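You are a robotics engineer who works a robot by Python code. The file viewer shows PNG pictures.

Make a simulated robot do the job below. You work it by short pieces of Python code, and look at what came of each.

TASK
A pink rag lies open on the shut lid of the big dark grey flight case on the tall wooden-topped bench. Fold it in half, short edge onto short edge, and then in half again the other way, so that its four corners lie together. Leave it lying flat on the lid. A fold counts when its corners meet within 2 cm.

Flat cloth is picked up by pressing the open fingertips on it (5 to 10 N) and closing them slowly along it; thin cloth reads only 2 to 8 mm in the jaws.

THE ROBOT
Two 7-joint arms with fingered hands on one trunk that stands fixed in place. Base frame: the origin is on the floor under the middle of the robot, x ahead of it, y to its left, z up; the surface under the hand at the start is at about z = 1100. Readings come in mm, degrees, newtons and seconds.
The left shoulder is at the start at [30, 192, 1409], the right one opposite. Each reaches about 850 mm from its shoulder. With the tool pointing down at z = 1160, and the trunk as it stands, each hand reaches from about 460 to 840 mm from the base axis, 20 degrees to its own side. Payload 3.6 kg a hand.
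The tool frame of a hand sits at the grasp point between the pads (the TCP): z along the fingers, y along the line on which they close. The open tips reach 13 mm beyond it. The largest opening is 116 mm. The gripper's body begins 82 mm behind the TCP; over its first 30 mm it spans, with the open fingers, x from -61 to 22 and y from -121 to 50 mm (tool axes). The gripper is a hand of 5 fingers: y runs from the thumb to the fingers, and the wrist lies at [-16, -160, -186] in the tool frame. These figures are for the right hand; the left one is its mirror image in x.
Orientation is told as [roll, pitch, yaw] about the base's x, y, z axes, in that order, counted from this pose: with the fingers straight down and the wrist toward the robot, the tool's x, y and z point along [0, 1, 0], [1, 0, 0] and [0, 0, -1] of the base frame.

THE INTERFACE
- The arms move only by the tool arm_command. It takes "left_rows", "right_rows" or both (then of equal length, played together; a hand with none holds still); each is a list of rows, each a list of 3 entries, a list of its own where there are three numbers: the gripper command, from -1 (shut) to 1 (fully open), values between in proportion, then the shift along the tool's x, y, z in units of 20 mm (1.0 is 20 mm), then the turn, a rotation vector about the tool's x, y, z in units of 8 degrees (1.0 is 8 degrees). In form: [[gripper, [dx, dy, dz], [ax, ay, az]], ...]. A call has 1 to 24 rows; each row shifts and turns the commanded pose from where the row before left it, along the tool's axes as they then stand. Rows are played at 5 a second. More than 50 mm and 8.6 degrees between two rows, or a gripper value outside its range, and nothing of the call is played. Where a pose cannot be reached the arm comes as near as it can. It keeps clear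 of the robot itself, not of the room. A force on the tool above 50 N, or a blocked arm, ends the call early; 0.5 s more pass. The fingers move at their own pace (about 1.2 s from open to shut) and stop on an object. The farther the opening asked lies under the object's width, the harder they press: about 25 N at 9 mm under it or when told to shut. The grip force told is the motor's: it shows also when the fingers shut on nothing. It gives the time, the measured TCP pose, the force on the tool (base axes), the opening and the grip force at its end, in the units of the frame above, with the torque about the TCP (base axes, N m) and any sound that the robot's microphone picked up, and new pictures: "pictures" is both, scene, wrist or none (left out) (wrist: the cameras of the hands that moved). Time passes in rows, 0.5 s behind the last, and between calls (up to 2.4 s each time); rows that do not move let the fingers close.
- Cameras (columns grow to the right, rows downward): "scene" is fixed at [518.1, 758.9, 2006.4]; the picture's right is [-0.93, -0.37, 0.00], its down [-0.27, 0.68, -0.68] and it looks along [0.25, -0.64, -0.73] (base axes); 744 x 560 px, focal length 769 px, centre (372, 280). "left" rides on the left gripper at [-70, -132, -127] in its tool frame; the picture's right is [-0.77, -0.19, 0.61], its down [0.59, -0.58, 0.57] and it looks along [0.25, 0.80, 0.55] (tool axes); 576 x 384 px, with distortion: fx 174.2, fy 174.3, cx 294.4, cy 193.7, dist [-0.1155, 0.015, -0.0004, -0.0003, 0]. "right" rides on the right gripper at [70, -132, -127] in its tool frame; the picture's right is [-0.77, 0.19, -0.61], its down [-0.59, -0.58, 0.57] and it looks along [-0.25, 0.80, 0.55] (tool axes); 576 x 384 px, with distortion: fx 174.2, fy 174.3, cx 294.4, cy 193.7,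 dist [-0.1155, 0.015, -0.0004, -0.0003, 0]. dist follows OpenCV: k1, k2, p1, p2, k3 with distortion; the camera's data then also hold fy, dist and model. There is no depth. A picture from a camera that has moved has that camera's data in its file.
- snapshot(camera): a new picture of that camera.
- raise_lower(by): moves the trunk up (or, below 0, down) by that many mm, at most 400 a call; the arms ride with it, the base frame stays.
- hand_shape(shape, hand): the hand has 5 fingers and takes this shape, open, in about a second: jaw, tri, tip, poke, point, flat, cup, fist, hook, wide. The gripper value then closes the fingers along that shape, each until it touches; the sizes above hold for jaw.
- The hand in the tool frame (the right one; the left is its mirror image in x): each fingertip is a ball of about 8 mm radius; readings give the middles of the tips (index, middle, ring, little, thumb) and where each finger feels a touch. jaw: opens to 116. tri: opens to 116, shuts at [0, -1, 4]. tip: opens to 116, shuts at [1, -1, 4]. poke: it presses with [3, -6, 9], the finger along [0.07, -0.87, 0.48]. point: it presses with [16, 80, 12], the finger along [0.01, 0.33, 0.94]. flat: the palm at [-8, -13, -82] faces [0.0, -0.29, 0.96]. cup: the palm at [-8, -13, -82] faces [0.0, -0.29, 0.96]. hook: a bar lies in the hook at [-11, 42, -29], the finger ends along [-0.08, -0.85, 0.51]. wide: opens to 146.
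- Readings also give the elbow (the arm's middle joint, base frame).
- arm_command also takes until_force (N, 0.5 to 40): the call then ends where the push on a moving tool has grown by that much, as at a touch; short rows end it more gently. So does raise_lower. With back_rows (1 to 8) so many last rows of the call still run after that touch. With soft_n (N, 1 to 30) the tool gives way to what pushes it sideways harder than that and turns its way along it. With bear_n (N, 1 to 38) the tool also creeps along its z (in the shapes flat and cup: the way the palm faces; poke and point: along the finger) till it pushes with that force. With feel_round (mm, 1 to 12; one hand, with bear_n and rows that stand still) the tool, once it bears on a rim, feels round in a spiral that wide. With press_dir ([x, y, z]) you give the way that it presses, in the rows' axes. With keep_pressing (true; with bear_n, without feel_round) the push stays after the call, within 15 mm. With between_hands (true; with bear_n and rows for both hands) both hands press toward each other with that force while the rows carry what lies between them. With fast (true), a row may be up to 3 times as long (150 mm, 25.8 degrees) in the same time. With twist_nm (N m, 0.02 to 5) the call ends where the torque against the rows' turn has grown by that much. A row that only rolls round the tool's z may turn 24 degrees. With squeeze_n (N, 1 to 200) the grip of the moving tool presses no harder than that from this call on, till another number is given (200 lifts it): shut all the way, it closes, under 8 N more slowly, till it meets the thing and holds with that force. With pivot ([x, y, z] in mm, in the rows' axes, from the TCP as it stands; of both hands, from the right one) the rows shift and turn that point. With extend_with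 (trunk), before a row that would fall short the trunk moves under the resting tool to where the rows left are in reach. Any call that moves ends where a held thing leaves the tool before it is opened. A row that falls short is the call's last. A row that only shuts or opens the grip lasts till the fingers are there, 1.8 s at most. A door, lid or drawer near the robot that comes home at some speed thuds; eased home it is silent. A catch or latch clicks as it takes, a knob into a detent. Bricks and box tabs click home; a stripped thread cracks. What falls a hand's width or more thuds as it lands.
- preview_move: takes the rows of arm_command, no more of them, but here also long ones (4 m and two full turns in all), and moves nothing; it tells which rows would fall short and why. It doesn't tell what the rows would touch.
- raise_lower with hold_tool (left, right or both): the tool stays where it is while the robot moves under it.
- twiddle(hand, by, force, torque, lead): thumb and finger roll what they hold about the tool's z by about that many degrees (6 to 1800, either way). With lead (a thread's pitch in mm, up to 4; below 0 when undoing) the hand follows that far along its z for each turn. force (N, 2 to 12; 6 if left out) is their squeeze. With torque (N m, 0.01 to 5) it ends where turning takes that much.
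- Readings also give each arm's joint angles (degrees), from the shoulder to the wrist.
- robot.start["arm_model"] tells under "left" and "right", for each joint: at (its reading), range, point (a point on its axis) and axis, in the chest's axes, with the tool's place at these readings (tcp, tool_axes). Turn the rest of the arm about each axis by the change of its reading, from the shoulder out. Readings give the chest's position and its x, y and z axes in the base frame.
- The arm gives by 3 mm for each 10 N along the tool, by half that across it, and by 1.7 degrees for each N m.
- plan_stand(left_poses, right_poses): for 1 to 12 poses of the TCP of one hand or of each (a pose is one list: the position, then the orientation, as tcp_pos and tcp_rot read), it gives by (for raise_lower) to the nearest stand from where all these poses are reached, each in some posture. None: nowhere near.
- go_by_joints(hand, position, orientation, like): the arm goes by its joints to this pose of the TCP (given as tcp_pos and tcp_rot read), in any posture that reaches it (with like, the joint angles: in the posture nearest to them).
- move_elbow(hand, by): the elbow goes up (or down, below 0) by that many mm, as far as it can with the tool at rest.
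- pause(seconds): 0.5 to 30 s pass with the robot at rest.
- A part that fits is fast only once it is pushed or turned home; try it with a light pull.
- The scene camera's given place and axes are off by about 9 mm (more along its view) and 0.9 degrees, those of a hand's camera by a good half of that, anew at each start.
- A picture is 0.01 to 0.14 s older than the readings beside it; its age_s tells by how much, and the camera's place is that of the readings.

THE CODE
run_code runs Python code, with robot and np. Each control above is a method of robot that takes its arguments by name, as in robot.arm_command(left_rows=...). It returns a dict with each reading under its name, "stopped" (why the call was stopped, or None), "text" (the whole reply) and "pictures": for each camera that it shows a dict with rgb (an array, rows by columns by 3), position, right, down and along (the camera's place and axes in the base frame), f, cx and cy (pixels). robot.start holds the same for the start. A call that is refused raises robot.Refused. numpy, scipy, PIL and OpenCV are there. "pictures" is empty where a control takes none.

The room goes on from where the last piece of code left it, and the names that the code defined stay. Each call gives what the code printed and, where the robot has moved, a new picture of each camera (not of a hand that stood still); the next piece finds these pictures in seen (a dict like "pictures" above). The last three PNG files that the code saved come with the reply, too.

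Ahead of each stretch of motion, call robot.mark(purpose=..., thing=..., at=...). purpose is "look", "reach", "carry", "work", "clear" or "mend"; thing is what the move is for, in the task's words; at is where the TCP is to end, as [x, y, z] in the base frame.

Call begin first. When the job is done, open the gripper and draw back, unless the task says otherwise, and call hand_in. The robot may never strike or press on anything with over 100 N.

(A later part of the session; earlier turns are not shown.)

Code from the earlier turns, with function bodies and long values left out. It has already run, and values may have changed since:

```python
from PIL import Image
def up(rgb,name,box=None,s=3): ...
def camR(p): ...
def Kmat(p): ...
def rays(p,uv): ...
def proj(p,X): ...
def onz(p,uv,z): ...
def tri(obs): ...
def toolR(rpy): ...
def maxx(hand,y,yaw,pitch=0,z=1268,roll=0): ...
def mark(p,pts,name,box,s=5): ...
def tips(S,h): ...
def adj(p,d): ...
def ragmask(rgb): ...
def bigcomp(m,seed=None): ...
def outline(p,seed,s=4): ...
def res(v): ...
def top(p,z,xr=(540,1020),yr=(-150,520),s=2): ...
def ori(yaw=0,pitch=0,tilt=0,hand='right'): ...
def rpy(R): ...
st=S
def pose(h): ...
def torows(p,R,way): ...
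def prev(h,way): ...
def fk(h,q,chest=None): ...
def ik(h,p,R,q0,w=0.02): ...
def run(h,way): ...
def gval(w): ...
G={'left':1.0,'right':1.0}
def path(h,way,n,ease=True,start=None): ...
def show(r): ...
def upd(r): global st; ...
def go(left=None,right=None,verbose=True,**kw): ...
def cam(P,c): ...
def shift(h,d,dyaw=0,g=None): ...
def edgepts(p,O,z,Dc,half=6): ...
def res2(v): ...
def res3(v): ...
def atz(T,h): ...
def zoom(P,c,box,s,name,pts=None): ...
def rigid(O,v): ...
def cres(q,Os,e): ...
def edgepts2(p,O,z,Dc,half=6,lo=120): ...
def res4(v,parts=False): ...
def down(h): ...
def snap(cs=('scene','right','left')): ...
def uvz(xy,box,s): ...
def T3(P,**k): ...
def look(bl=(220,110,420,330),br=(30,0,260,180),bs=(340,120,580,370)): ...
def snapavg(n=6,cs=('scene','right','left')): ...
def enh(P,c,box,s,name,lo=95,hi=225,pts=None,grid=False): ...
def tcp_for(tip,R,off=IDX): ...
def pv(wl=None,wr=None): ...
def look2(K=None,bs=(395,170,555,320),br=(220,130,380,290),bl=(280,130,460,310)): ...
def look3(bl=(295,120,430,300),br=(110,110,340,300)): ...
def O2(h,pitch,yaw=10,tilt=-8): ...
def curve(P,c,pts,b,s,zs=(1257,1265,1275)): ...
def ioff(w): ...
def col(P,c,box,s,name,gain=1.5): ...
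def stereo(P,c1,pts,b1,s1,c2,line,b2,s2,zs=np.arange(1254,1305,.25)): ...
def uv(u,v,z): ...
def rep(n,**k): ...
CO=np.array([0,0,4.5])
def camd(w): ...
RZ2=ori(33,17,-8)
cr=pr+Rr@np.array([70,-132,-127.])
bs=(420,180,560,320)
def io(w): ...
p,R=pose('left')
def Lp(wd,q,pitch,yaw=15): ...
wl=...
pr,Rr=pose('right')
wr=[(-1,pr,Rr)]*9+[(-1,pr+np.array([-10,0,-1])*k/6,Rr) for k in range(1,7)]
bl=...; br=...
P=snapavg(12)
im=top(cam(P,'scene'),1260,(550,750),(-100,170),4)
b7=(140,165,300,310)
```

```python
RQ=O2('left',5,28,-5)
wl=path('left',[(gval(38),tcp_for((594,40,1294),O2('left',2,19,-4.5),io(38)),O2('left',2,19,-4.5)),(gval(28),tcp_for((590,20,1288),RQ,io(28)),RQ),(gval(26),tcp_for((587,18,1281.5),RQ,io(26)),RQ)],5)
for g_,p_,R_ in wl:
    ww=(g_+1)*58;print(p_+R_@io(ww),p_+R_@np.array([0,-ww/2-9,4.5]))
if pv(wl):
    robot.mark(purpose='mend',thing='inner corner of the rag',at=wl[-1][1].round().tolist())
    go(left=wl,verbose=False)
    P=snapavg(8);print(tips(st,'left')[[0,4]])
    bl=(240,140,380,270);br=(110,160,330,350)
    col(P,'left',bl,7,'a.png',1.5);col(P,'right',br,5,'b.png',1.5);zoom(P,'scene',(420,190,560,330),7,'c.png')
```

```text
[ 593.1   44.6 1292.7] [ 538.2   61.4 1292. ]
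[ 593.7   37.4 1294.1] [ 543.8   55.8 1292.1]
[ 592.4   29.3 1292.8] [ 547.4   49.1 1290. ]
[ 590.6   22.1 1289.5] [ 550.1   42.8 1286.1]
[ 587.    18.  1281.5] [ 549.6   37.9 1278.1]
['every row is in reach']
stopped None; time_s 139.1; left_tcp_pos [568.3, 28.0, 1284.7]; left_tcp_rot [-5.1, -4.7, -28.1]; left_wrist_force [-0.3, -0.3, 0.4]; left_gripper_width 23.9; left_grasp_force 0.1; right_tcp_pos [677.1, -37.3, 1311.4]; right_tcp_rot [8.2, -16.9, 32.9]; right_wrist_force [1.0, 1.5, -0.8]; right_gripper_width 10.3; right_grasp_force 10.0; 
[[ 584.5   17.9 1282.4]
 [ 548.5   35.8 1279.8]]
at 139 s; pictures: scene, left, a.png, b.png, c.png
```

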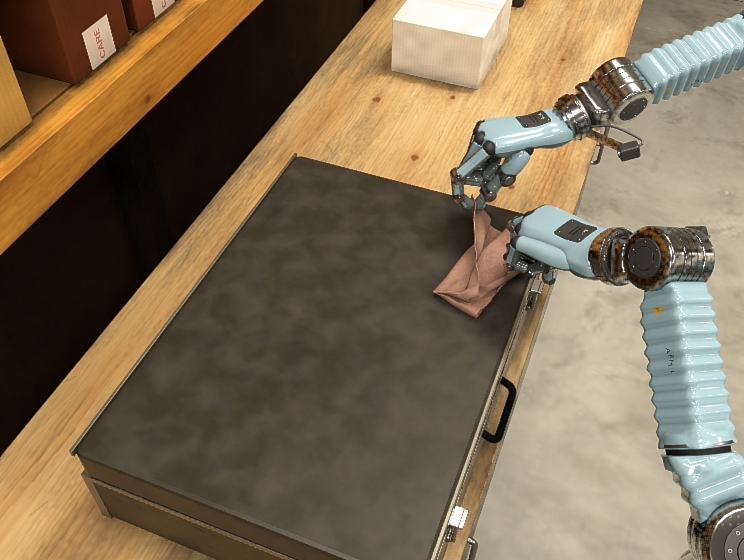

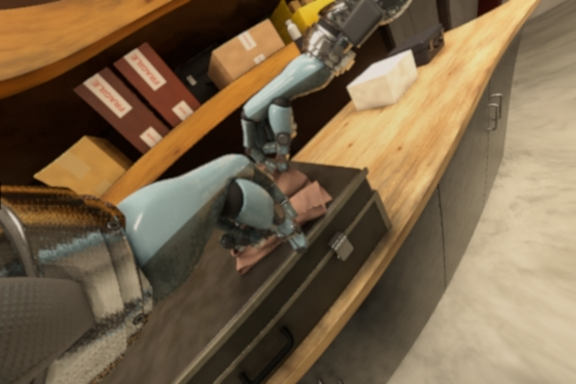

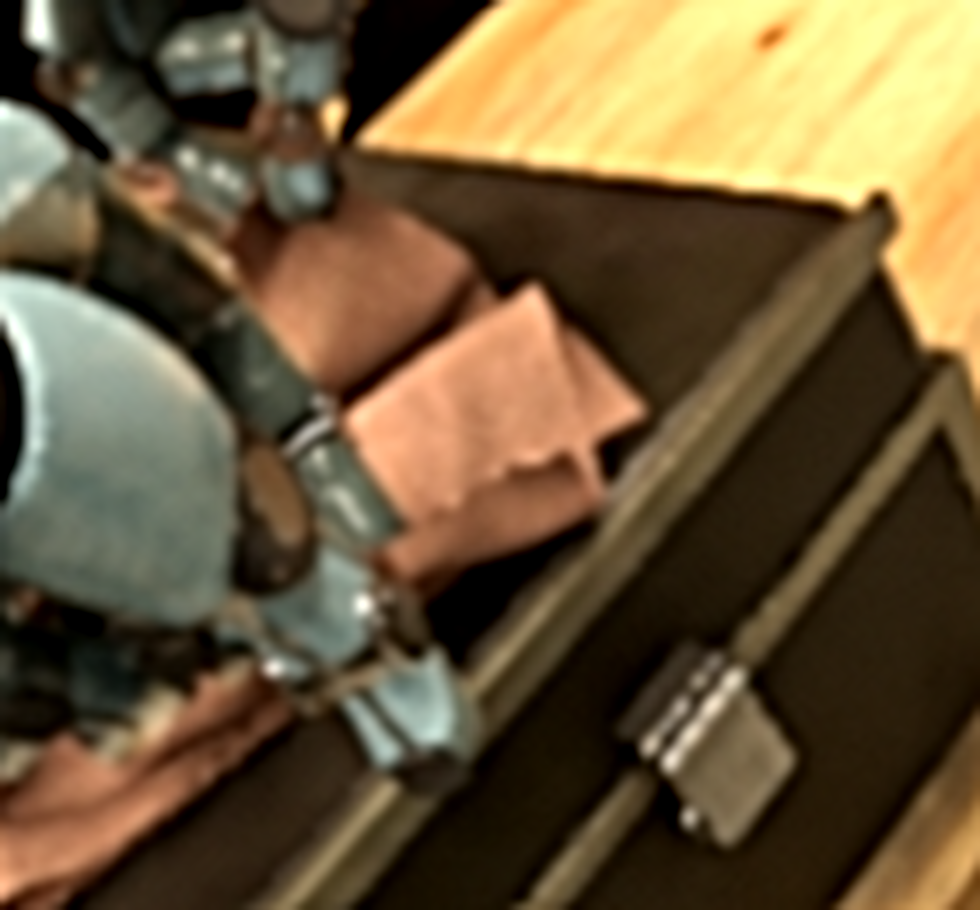

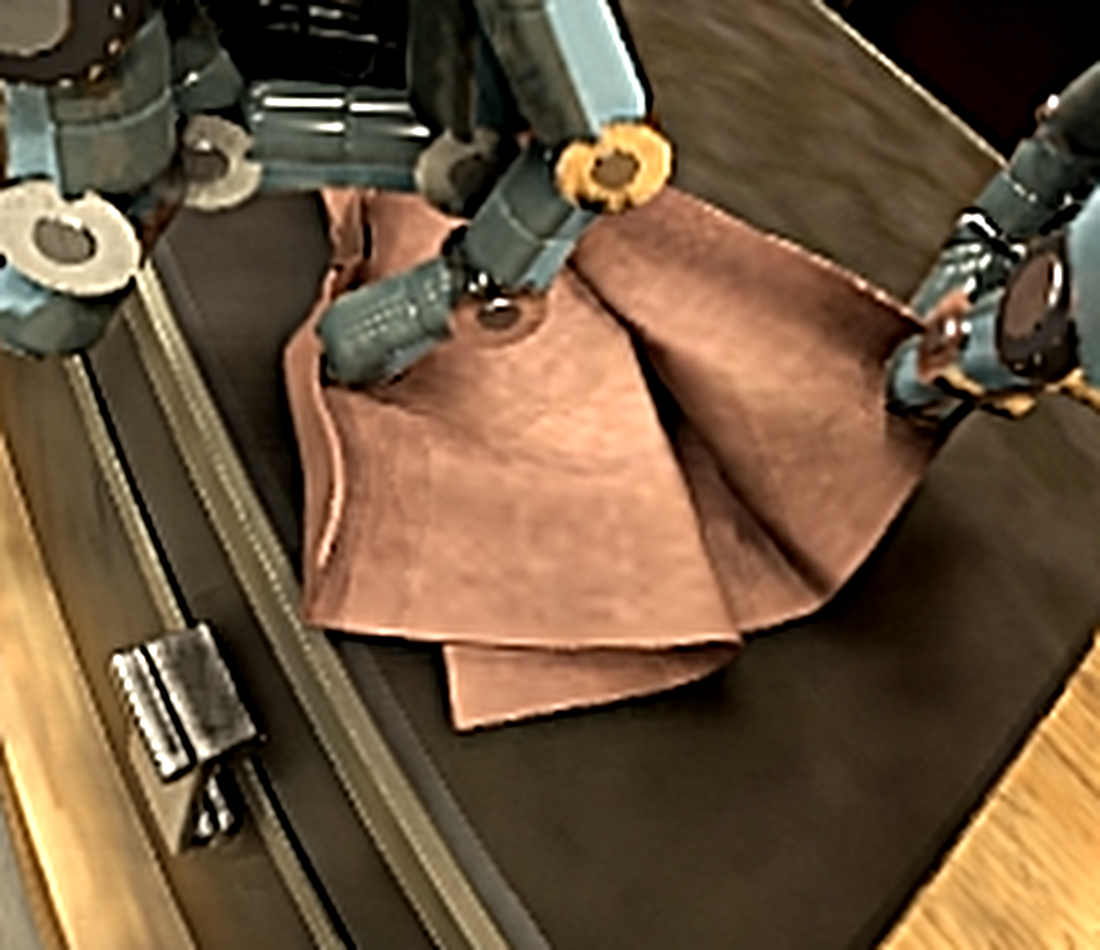

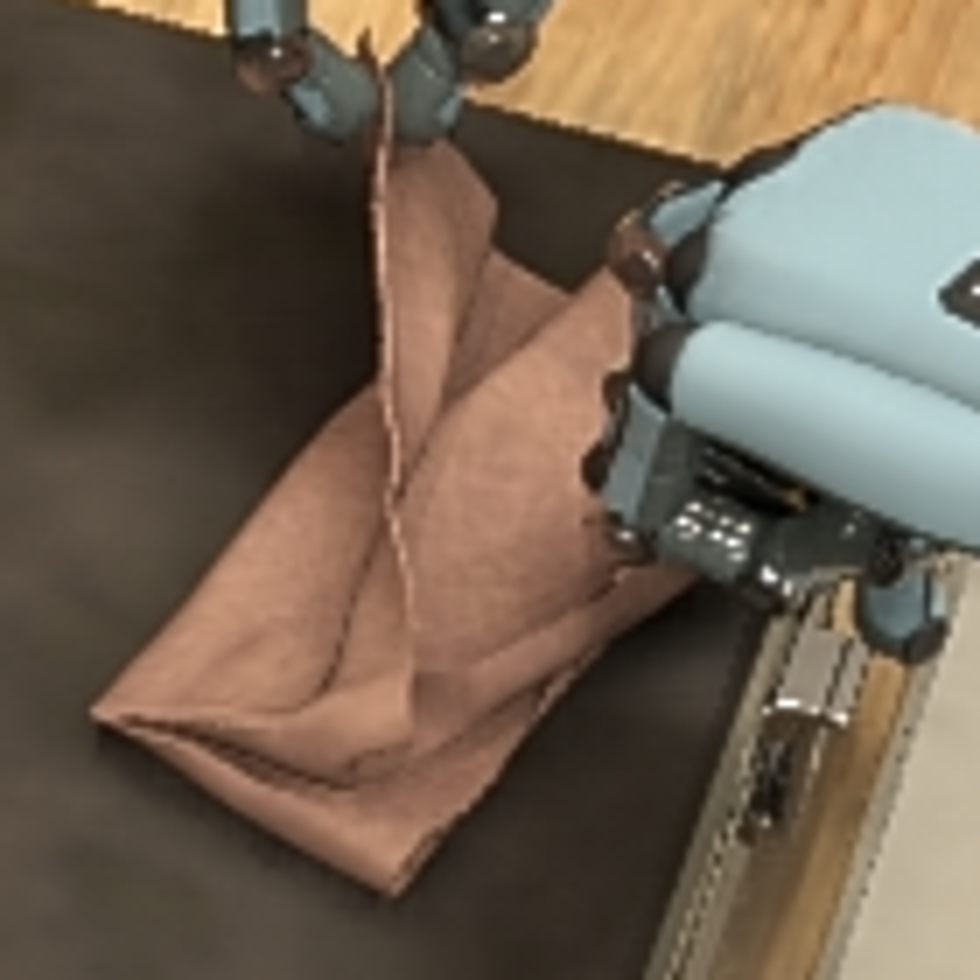

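```python
P=snapavg(14)
print(st['text'])
rep('c1 crease end',left=((605,505),bl,7),right=((310,625),br,5))
rep('c1 corner',left=((572,450),bl,7),right=((322,570),br,5))
rep('inner fold R',left=((540,283),bl,7),right=((742,640),br,5))
rep('near corner R',left=((648,412),bl,7),right=((457,728),br,5))
col(P,'right',(155,195,225,260),15,'a.png',1.6);col(P,'left',(275,190,335,235),17,'b.png',1.5)
```

```text
time_s: 139.1
left_tcp_pos: [568.3, 28.0, 1284.7]
left_tcp_rot: [-5.1, -4.7, -28.1]
left_wrist_force: [-0.3, -0.3, 0.4]
left_moment: [-0.01, -0.01, 0.01]
left_gripper_width: 23.9
left_grasp_force: 0.1
left_shape: tip
left_fingertips: [[-0.9, 18.8, 3.9], [8.1, -20.1, -41.8], [24.9, -27.4, -53.4], [37.0, -28.7, -60.8], [-2.2, -21.5, 3.4]]
left_joint angles: [54.4, 41.3, -28.6, 109.3, 50.1, -75.3, 32.0]
left_elbow: [288.5, 346.2, 1306.4]
right_tcp_pos: [677.1, -37.3, 1311.4]
right_tcp_rot: [8.2, -16.9, 32.9]
right_wrist_force: [1.0, 1.5, -0.8]
right_moment: [0.01, 0.0, 0.01]
right_gripper_width: 10.3
right_grasp_force: 10.0
right_shape: tip
right_fingertips: [[1.7, 6.8, 3.9], [-9.1, -16.6, -51.5], [-26.5, -25.6, -65.4], [-37.8, -26.6, -71.3], [2.7, -8.5, 2.7]]
right_joint angles: [92.9, 57.7, -91.8, 84.2, -89.5, 13.4, -156.3]
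right_elbow: [298.9, -352.6, 1493.2]
left joints allow a turn about the tool's z of: [80.0, -120.0]
trunk travel left (down, up): [-601.0, 161.0]
chest position: [2.5, 0.1, 1408.3]
chest axes: [[1.0, 0.0, -0.0078], [0.0, 1.0, 0.0], [0.0078, 0.0, 1.0]]
c1 crease end [ 568.9  -16.8 1261.2] 0.5 u,v 539.0 -182.2
c1 corner [ 567.2  -17.3 1277.3] 0.5 u,v 537.2 -182.2
inner fold R [ 622.7  -55.2 1269.4] 1.4 u,v 579.2 -234.6
near corner R [ 581.1  -39.8 1257.3] 1.1 u,v 544.0 -207.7
at 139 s; pictures: a.png, b.png
```

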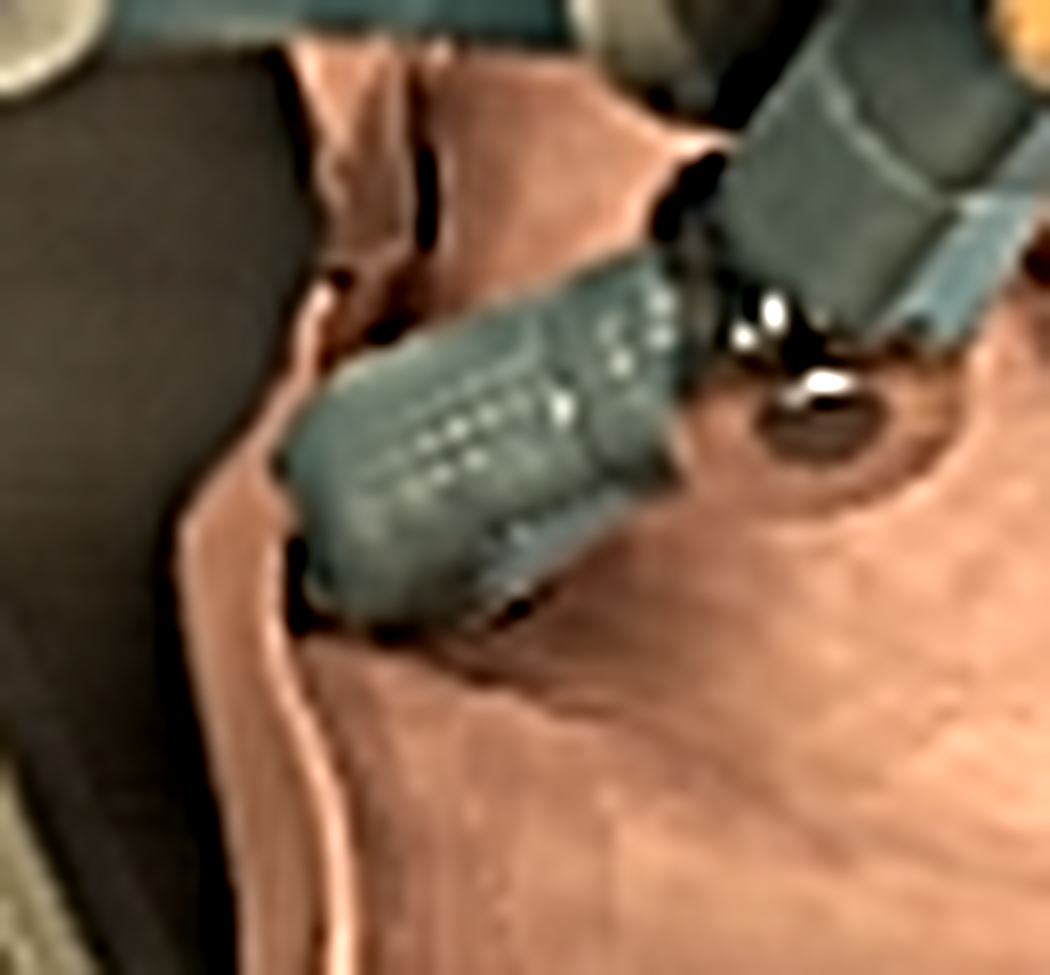

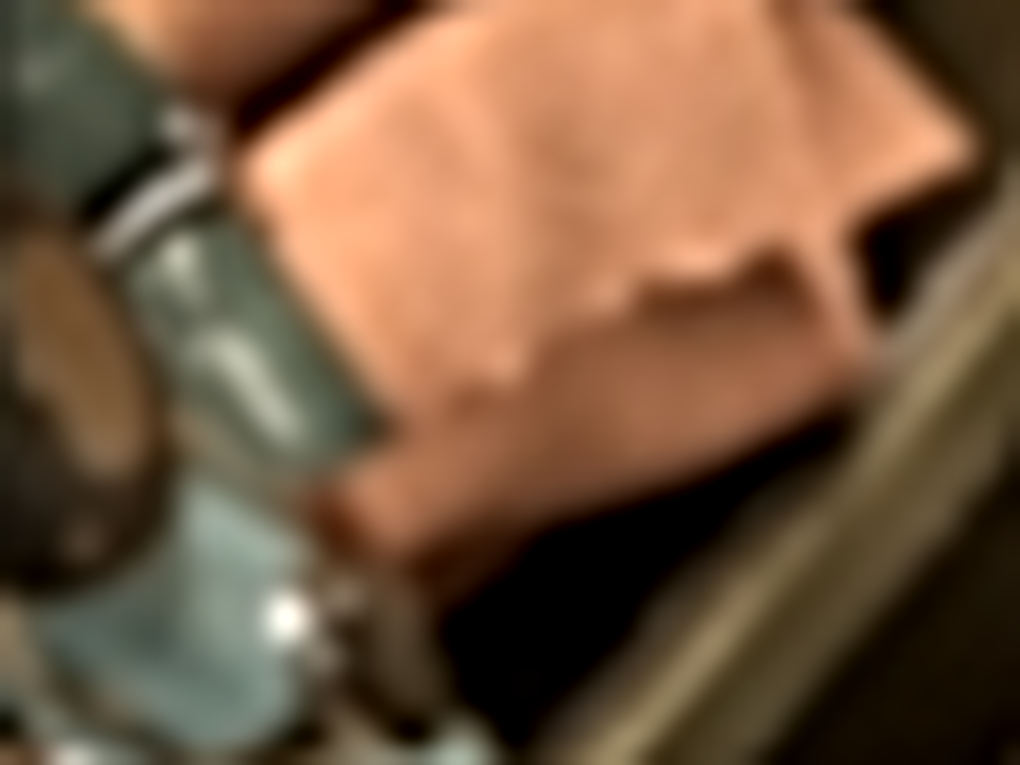

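```python
n=8
wl=path('left',[(gval(12),tcp_for((594,10,1291),O2('left',5,24,-5),io(12)),O2('left',5,24,-5)),
                (gval(11),tcp_for((611,-4,1293),O2('left',6,19,-5),io(11)),O2('left',6,19,-5)),
                (gval(11),tcp_for((621,-9,1286),O2('left',6,16,-5),io(11)),O2('left',6,16,-5))],n)
wl=[(g_ if i<2 else gval(11),p_,R_) for i,(g_,p_,R_) in enumerate(wl)]
wl+=[(gval(11),tcp_for((618,-8,1280),O2('left',6,16,-5),io(11)),O2('left',6,16,-5))]
wr=path('right',[(-1,tcp_for((686,-41,1308),RZ2,CO),RZ2),(-1,tcp_for((696,-45,1299),RZ2,CO),RZ2)],6);wr+=[wr[-1]]*(len(wl)-6)
if pv(wl,wr):
    robot.mark(purpose='mend',thing='inner corner of the rag',at=wl[-1][1].round().tolist())
    go(left=wl,right=wr,verbose=False)
    P=snapavg(8);print(tips(st,'left')[[0,4]],tips(st,'right')[[0,4]])
    bl=(210,150,380,320);br=(110,140,330,330)
    col(P,'left',bl,6,'a.png',1.5);col(P,'right',br,5,'b.png',1.5);zoom(P,'scene',(420,190,560,330),7,'c.png')
```

```text
['every row is in reach']
stopped None; time_s 141.5; left_tcp_pos [606.9, -4.4, 1282.0]; left_tcp_rot [-5.0, -5.9, -16.1]; left_wrist_force [0.0, 0.0, 0.1]; left_gripper_width 11.9; left_grasp_force 0.0; right_tcp_pos [694.1, -46.3, 1303.9]; right_tcp_rot [7.7, -16.8, 33.1]; right_wrist_force [0.6, 0.4, 1.0]; right_gripper_width 10.3; right_grasp_force 10.1; 
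[[ 620.3   -9.5 1278.7]
 [ 594.8   -4.5 1277.1]] [[ 699.2  -40.3 1302.4]
 [ 686.2  -47.8 1299.2]]
at 142 s; pictures: scene, right, left, a.png, b.png, c.png
```

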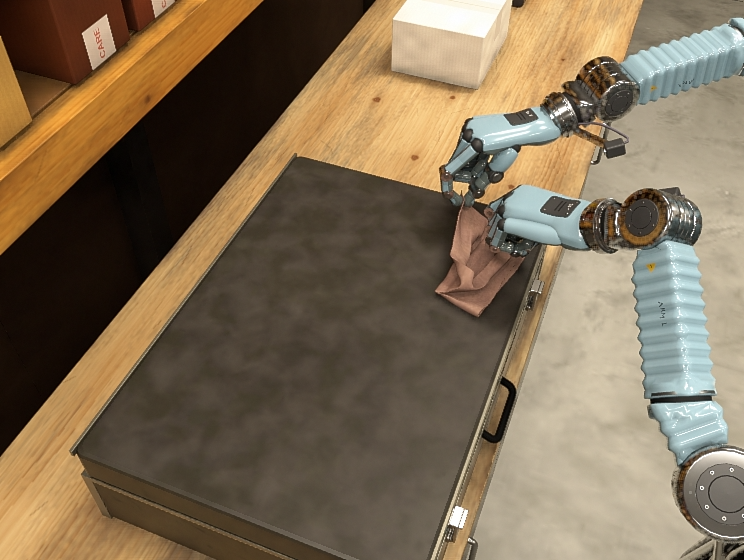

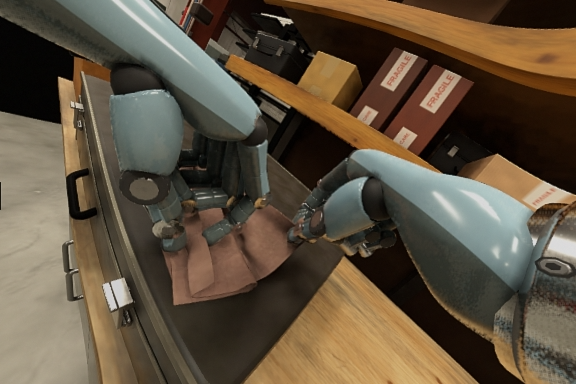

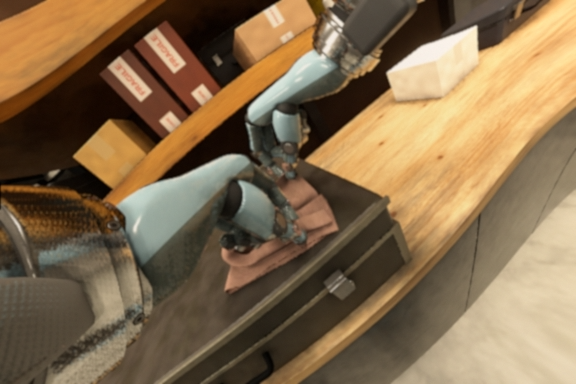

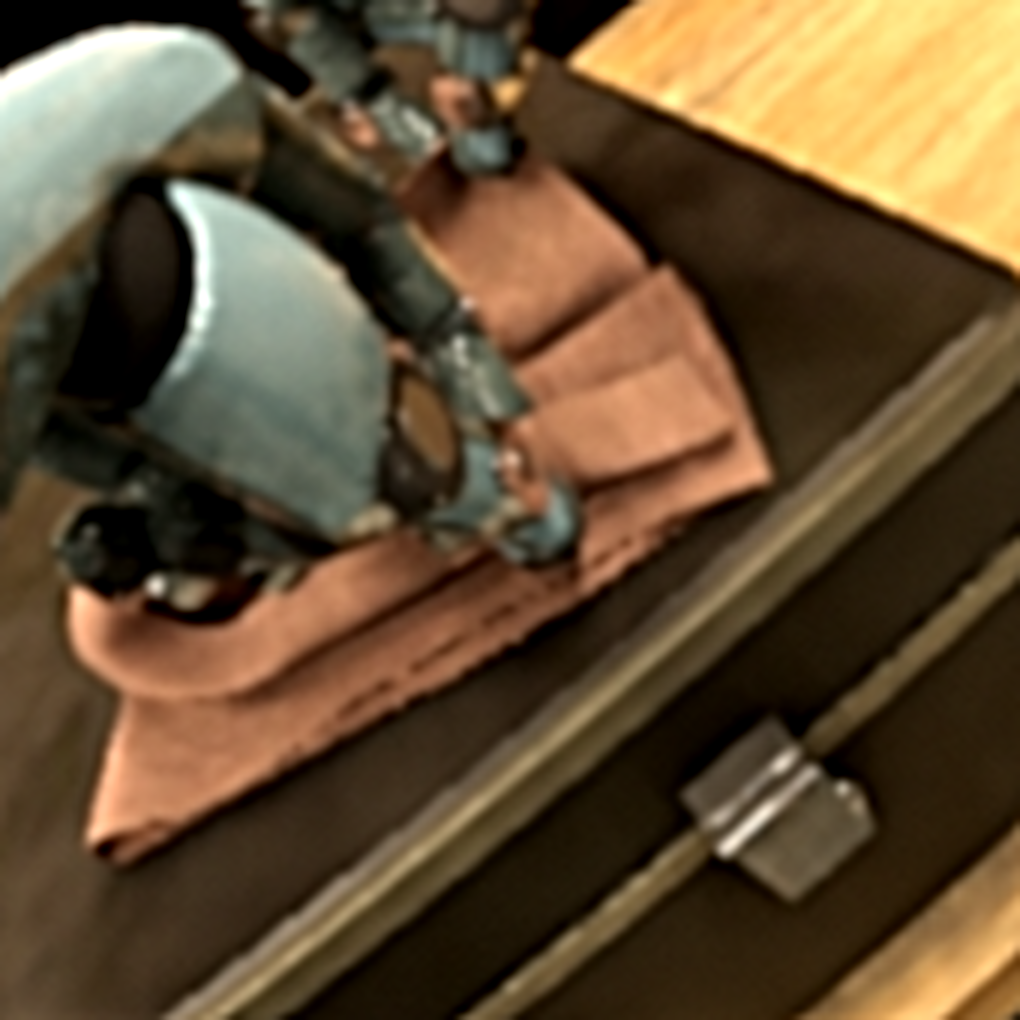

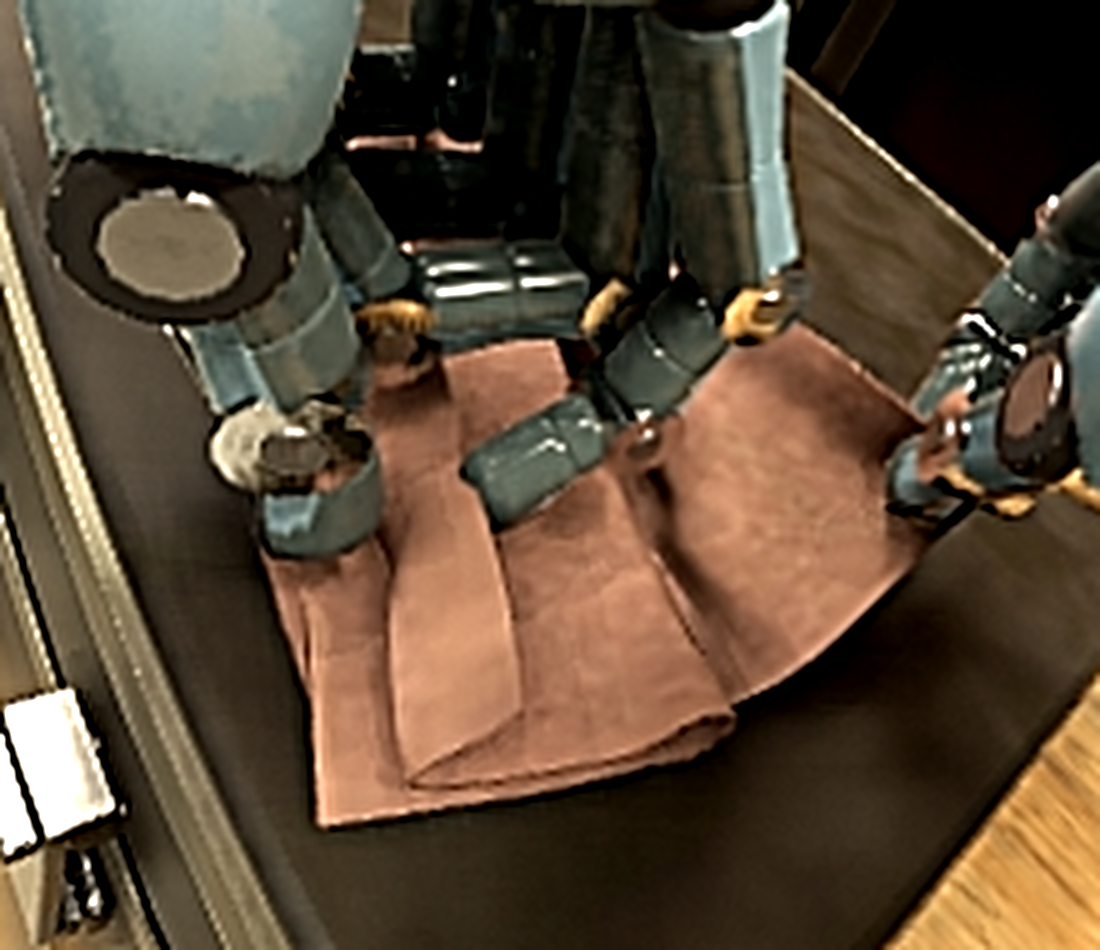

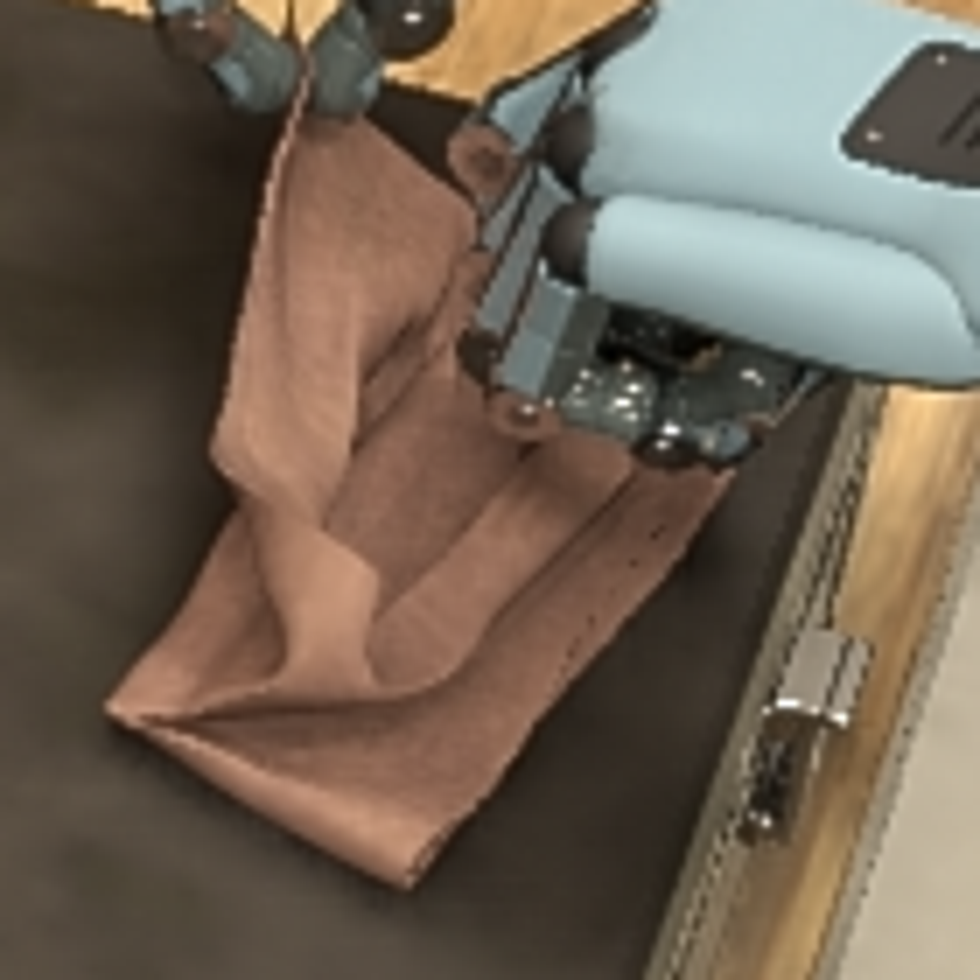

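```python
P=snapavg(14);bs=(420,190,560,330)
rep('c1 crease end',left=((735,422),bl,6),right=((408,785),br,5))
rep('c1 corner',left=((682,352),bl,6),right=((523,708),br,5))
rep('inner fold R',left=((670,263),bl,6),right=((737,712),br,5))
rep('near corner R',left=((773,482),bl,6),right=((318,826),br,5))
rep('near L',left=((108,860),bl,6),scene=((412,887),bs,7))
rep('top L',left=((72,590),bl,6),scene=((375,575),bs,7))
curve(P,'scene',[(105,712),(412,887),(500,770),(620,620),(725,480),(445,680),(510,605),(630,475),(380,632),(450,545),(212,455),(375,575),(375,680)],bs,7,zs=(1258,1266,1275,1290,1305))
col(P,'right',(170,200,260,310),9,'a.png',1.6);col(P,'scene',(425,205,535,325),8,'b.png',1.4)
```

```text
c1 crease end [ 591.8  -44.2 1262.6] 0.5 u,v 552.8 -215.1
c1 corner [ 605.2  -45.8 1273.6] 1.1 u,v 565.2 -220.5
inner fold R [ 641.2  -61.1 1266.4] 1.1 u,v 595.1 -245.6
near corner R [ 582.   -41.5 1254.5] 1.2 u,v 544.3 -209.6
near L [ 618.1  119.8 1258.3] 0.6 u,v 625.9 -66.0
top L [ 640.7   84.7 1301.5] 1.5 u,v 637.2 -106.1
scene (105, 712) [array([ 684.9,   99.8, 1258. ]), array([ 683.1,  106.9, 1266. ]), array([ 681. ,  114.9, 1275. ]), array([ 677.6,  128.2, 1290. ]), array([ 674.3,  141.5, 1305. ])]
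scene (412, 887) [array([ 617.5,  120.2, 1258. ]), array([ 616.4,  127.1, 1266. ]), array([ 615.1,  134.8, 1275. ]), array([ 613.1,  147.7, 1290. ]), array([ 611. ,  160.6, 1305. ])]
scene (500, 770) [array([ 610.2,   85.6, 1258. ]), array([ 609.1,   92.9, 1266. ]), array([ 608.,  101., 1275.]), array([ 606. ,  114.6, 1290. ]), array([ 604.1,  128.1, 1305. ])]
scene (620, 620) [array([ 599. ,   38.7, 1258. ]), array([ 598.1,   46.4, 1266. ]), array([ 597.1,   55.1, 1275. ]), array([ 595.4,   69.6, 1290. ]), array([ 593.6,   84.1, 1305. ])]
scene (725, 480) [array([ 589.4,   -6.9, 1258. ]), array([ 588.6,    1.3, 1266. ]), array([ 587.7,   10.6, 1275. ]), array([ 586.1,   25.9, 1290. ]), array([ 584.6,   41.3, 1305. ])]
scene (445, 680) [array([ 626.4,   67. , 1258. ]), array([ 625.2,   74.5, 1266. ]), array([ 623.9,   82.8, 1275. ]), array([ 621.6,   96.8, 1290. ]), array([ 619.4,  110.7, 1305. ])]
scene (510, 605) [array([ 620.1,   42.9, 1258. ]), array([ 619. ,   50.6, 1266. ]), array([ 617.7,   59.2, 1275. ]), array([ 615.6,   73.6, 1290. ]), array([ 613.5,   88. , 1305. ])]
scene (630, 475) [array([ 607.5,   -1. , 1258. ]), array([ 606.5,    7.1, 1266. ]), array([ 605.3,   16.3, 1275. ]), array([ 603.5,   31.5, 1290. ]), array([ 601.6,   46.8, 1305. ])]
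scene (380, 632) [array([ 641.8,   59.5, 1258. ]), array([ 640.4,   67. , 1266. ]), array([ 638.9,   75.5, 1275. ]), array([ 636.3,   89.6, 1290. ]), array([ 633.8,  103.6, 1305. ])]
scene (450, 545) [array([ 635.6,   31.5, 1258. ]), array([ 634.3,   39.3, 1266. ]), array([ 632.9,   48.1, 1275. ]), array([ 630.4,   62.7, 1290. ]), array([ 628. ,   77.4, 1305. ])]
scene (212, 455) [array([ 687.2,   25.3, 1258. ]), array([ 685.3,   33.1, 1266. ]), array([ 683.3,   42. , 1275. ]), array([ 679.8,   56.7, 1290. ]), array([ 676.4,   71.5, 1305. ])]
scene (375, 575) [array([ 647.1,   45.1, 1258. ]), array([ 645.7,   52.7, 1266. ]), array([ 644.1,   61.3, 1275. ]), array([ 641.4,   75.7, 1290. ]), array([ 638.7,   90.1, 1305. ])]
scene (375, 680) [array([ 639. ,   72.2, 1258. ]), array([ 637.7,   79.5, 1266. ]), array([ 636.2,   87.8, 1275. ]), array([ 633.7,  101.7, 1290. ]), array([ 631.2,  115.5, 1305. ])]
at 142 s; pictures: a.png, b.png
```

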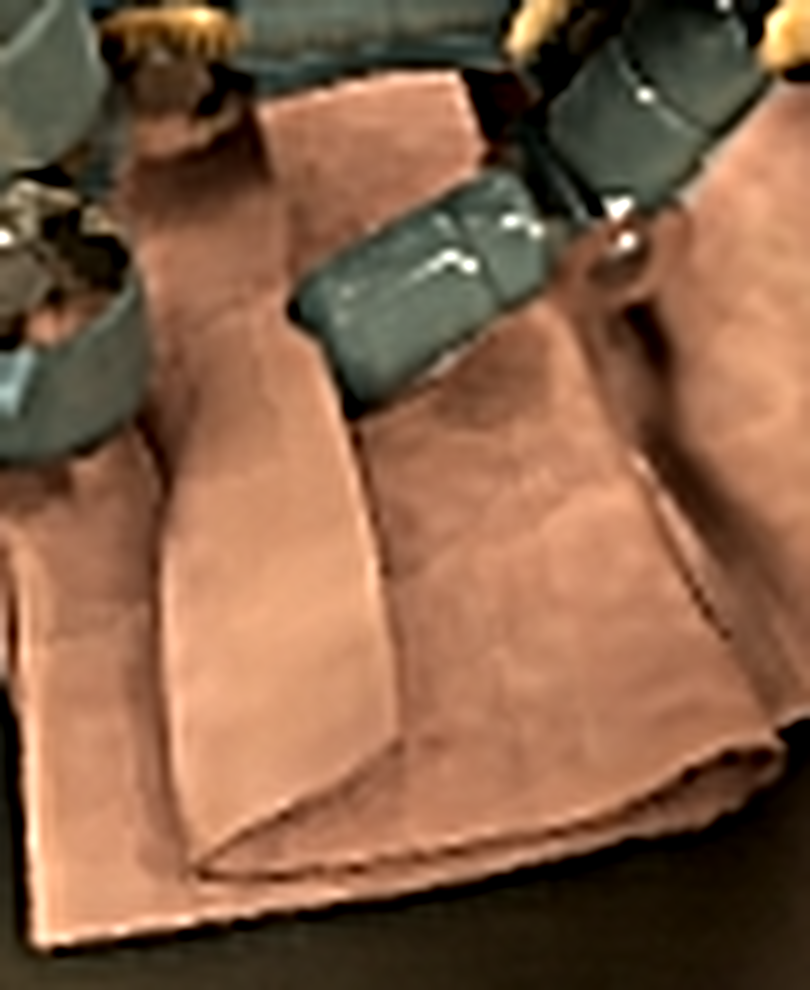

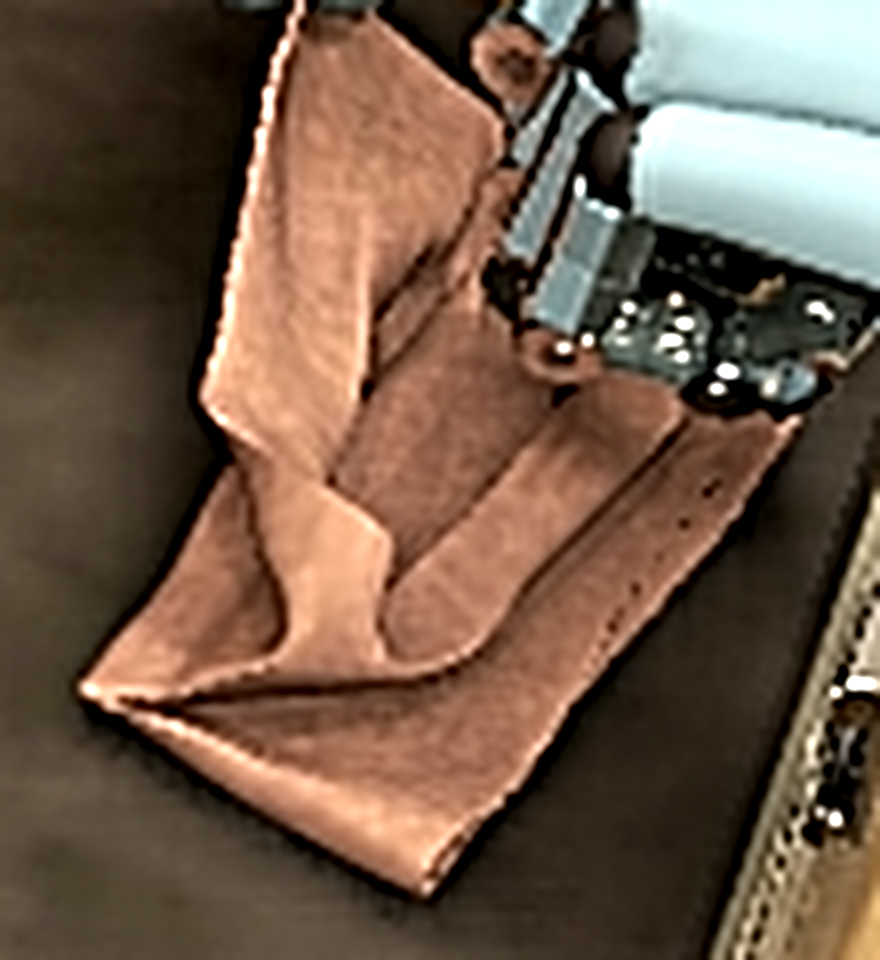

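```python
n=9
wl=path('left',[Lp(22,(613,-7.5,1285),4,18),Lp(32,(603,-5,1285),1,20),Lp(38,(595,-3,1278),0,22)],6);wl+=[wl[-1]]*(n-6)
wr=path('right',[(-1,tcp_for((672,-45,1312),RZ2,CO),RZ2),(-1,tcp_for((640,-42,1300),RZ2,CO),RZ2),(-1,tcp_for((629,-40,1274),RZ2,CO),RZ2)],n)
for (g1,p1,R1),(g2,p2,R2) in zip(wl,wr):
    c2=p2+R2@np.array([70,-132,-127.]);print([round(float(np.linalg.norm(p1+R1@np.array(q)-c2))) for q in [(-24,-50,-110.),(-24,-80,-120.),(-24,-20,-100),(-70,-132,-127)]], round(float(np.linalg.norm(p1+R1@np.array([0,50,-55])-(p2+R2@np.array([0,-40,-40]))))))
ok=pv(wl,wr)
```

```text
[95, 103, 98, 105] 67
[98, 105, 101, 105] 67
[102, 108, 105, 105] 68
[105, 110, 110, 103] 69
[110, 114, 115, 103] 70
[112, 116, 118, 104] 71
[114, 117, 120, 103] 73
[116, 119, 122, 104] 76
[118, 121, 123, 106] 79
['every row is in reach']
at 142 s; pictures: scene
```

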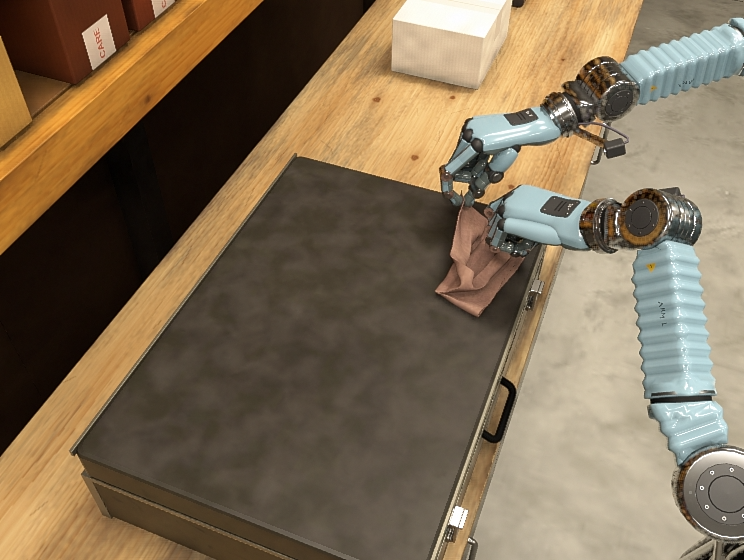

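```python
wr=path('right',[(-1,tcp_for((674,-46,1312),RZ2,CO),RZ2),(-1,tcp_for((642,-43,1301),RZ2,CO),RZ2),(-1,tcp_for((632,-42,1277),RZ2,CO),RZ2)],n)
if pv(wl,wr):
    robot.mark(purpose='mend',thing='inner edge of the rag',at=wr[-1][1].round().tolist())
    go(left=wl,right=wr,verbose=False)
    p,R=pose('right')
    go(right=[(-1,p,R)]*2,verbose=False,bear_n=4,press_dir=down('right'),keep_pressing=True)
    P=snapavg(8);print(tips(st,'left')[[0,4]],tips(st,'right')[[0,4]])
    bl=(210,140,380,310);br=(170,110,370,300)
    col(P,'left',bl,6,'a.png',1.5);col(P,'right',br,5,'b.png',1.6);zoom(P,'scene',(420,190,560,330),7,'c.png')
```

```text
['every row is in reach']
stopped None; time_s 144.0; left_tcp_pos [567.9, 7.2, 1282.7]; left_tcp_rot [-4.4, -0.2, -21.6]; left_wrist_force [-0.4, -0.1, -0.2]; left_gripper_width 38.0; left_grasp_force 0.0; right_tcp_pos [633.0, -42.1, 1282.7]; right_tcp_rot [8.2, -16.9, 32.9]; right_wrist_force [0.4, 0.5, 0.5]; right_gripper_width 10.3; right_grasp_force 9.4; 
stopped None; time_s 144.9; left_tcp_pos [567.7, 7.0, 1282.8]; left_tcp_rot [-4.4, -0.2, -21.6]; left_wrist_force [0.4, -0.1, 0.2]; left_gripper_width 38.0; left_grasp_force 0.1; right_tcp_pos [632.0, -41.0, 1278.0]; right_tcp_rot [8.3, -16.9, 32.9]; right_wrist_force [0.8, 0.3, 0.3]; right_gripper_width 10.3; right_grasp_force 10.2; 
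[[ 591.3   -2.2 1277.5]
 [ 541.    16.2 1278.6]] [[ 637.1  -35.  1276.5]
 [ 624.1  -42.5 1273.3]]
at 145 s; pictures: scene, right, left, a.png, b.png, c.png
```

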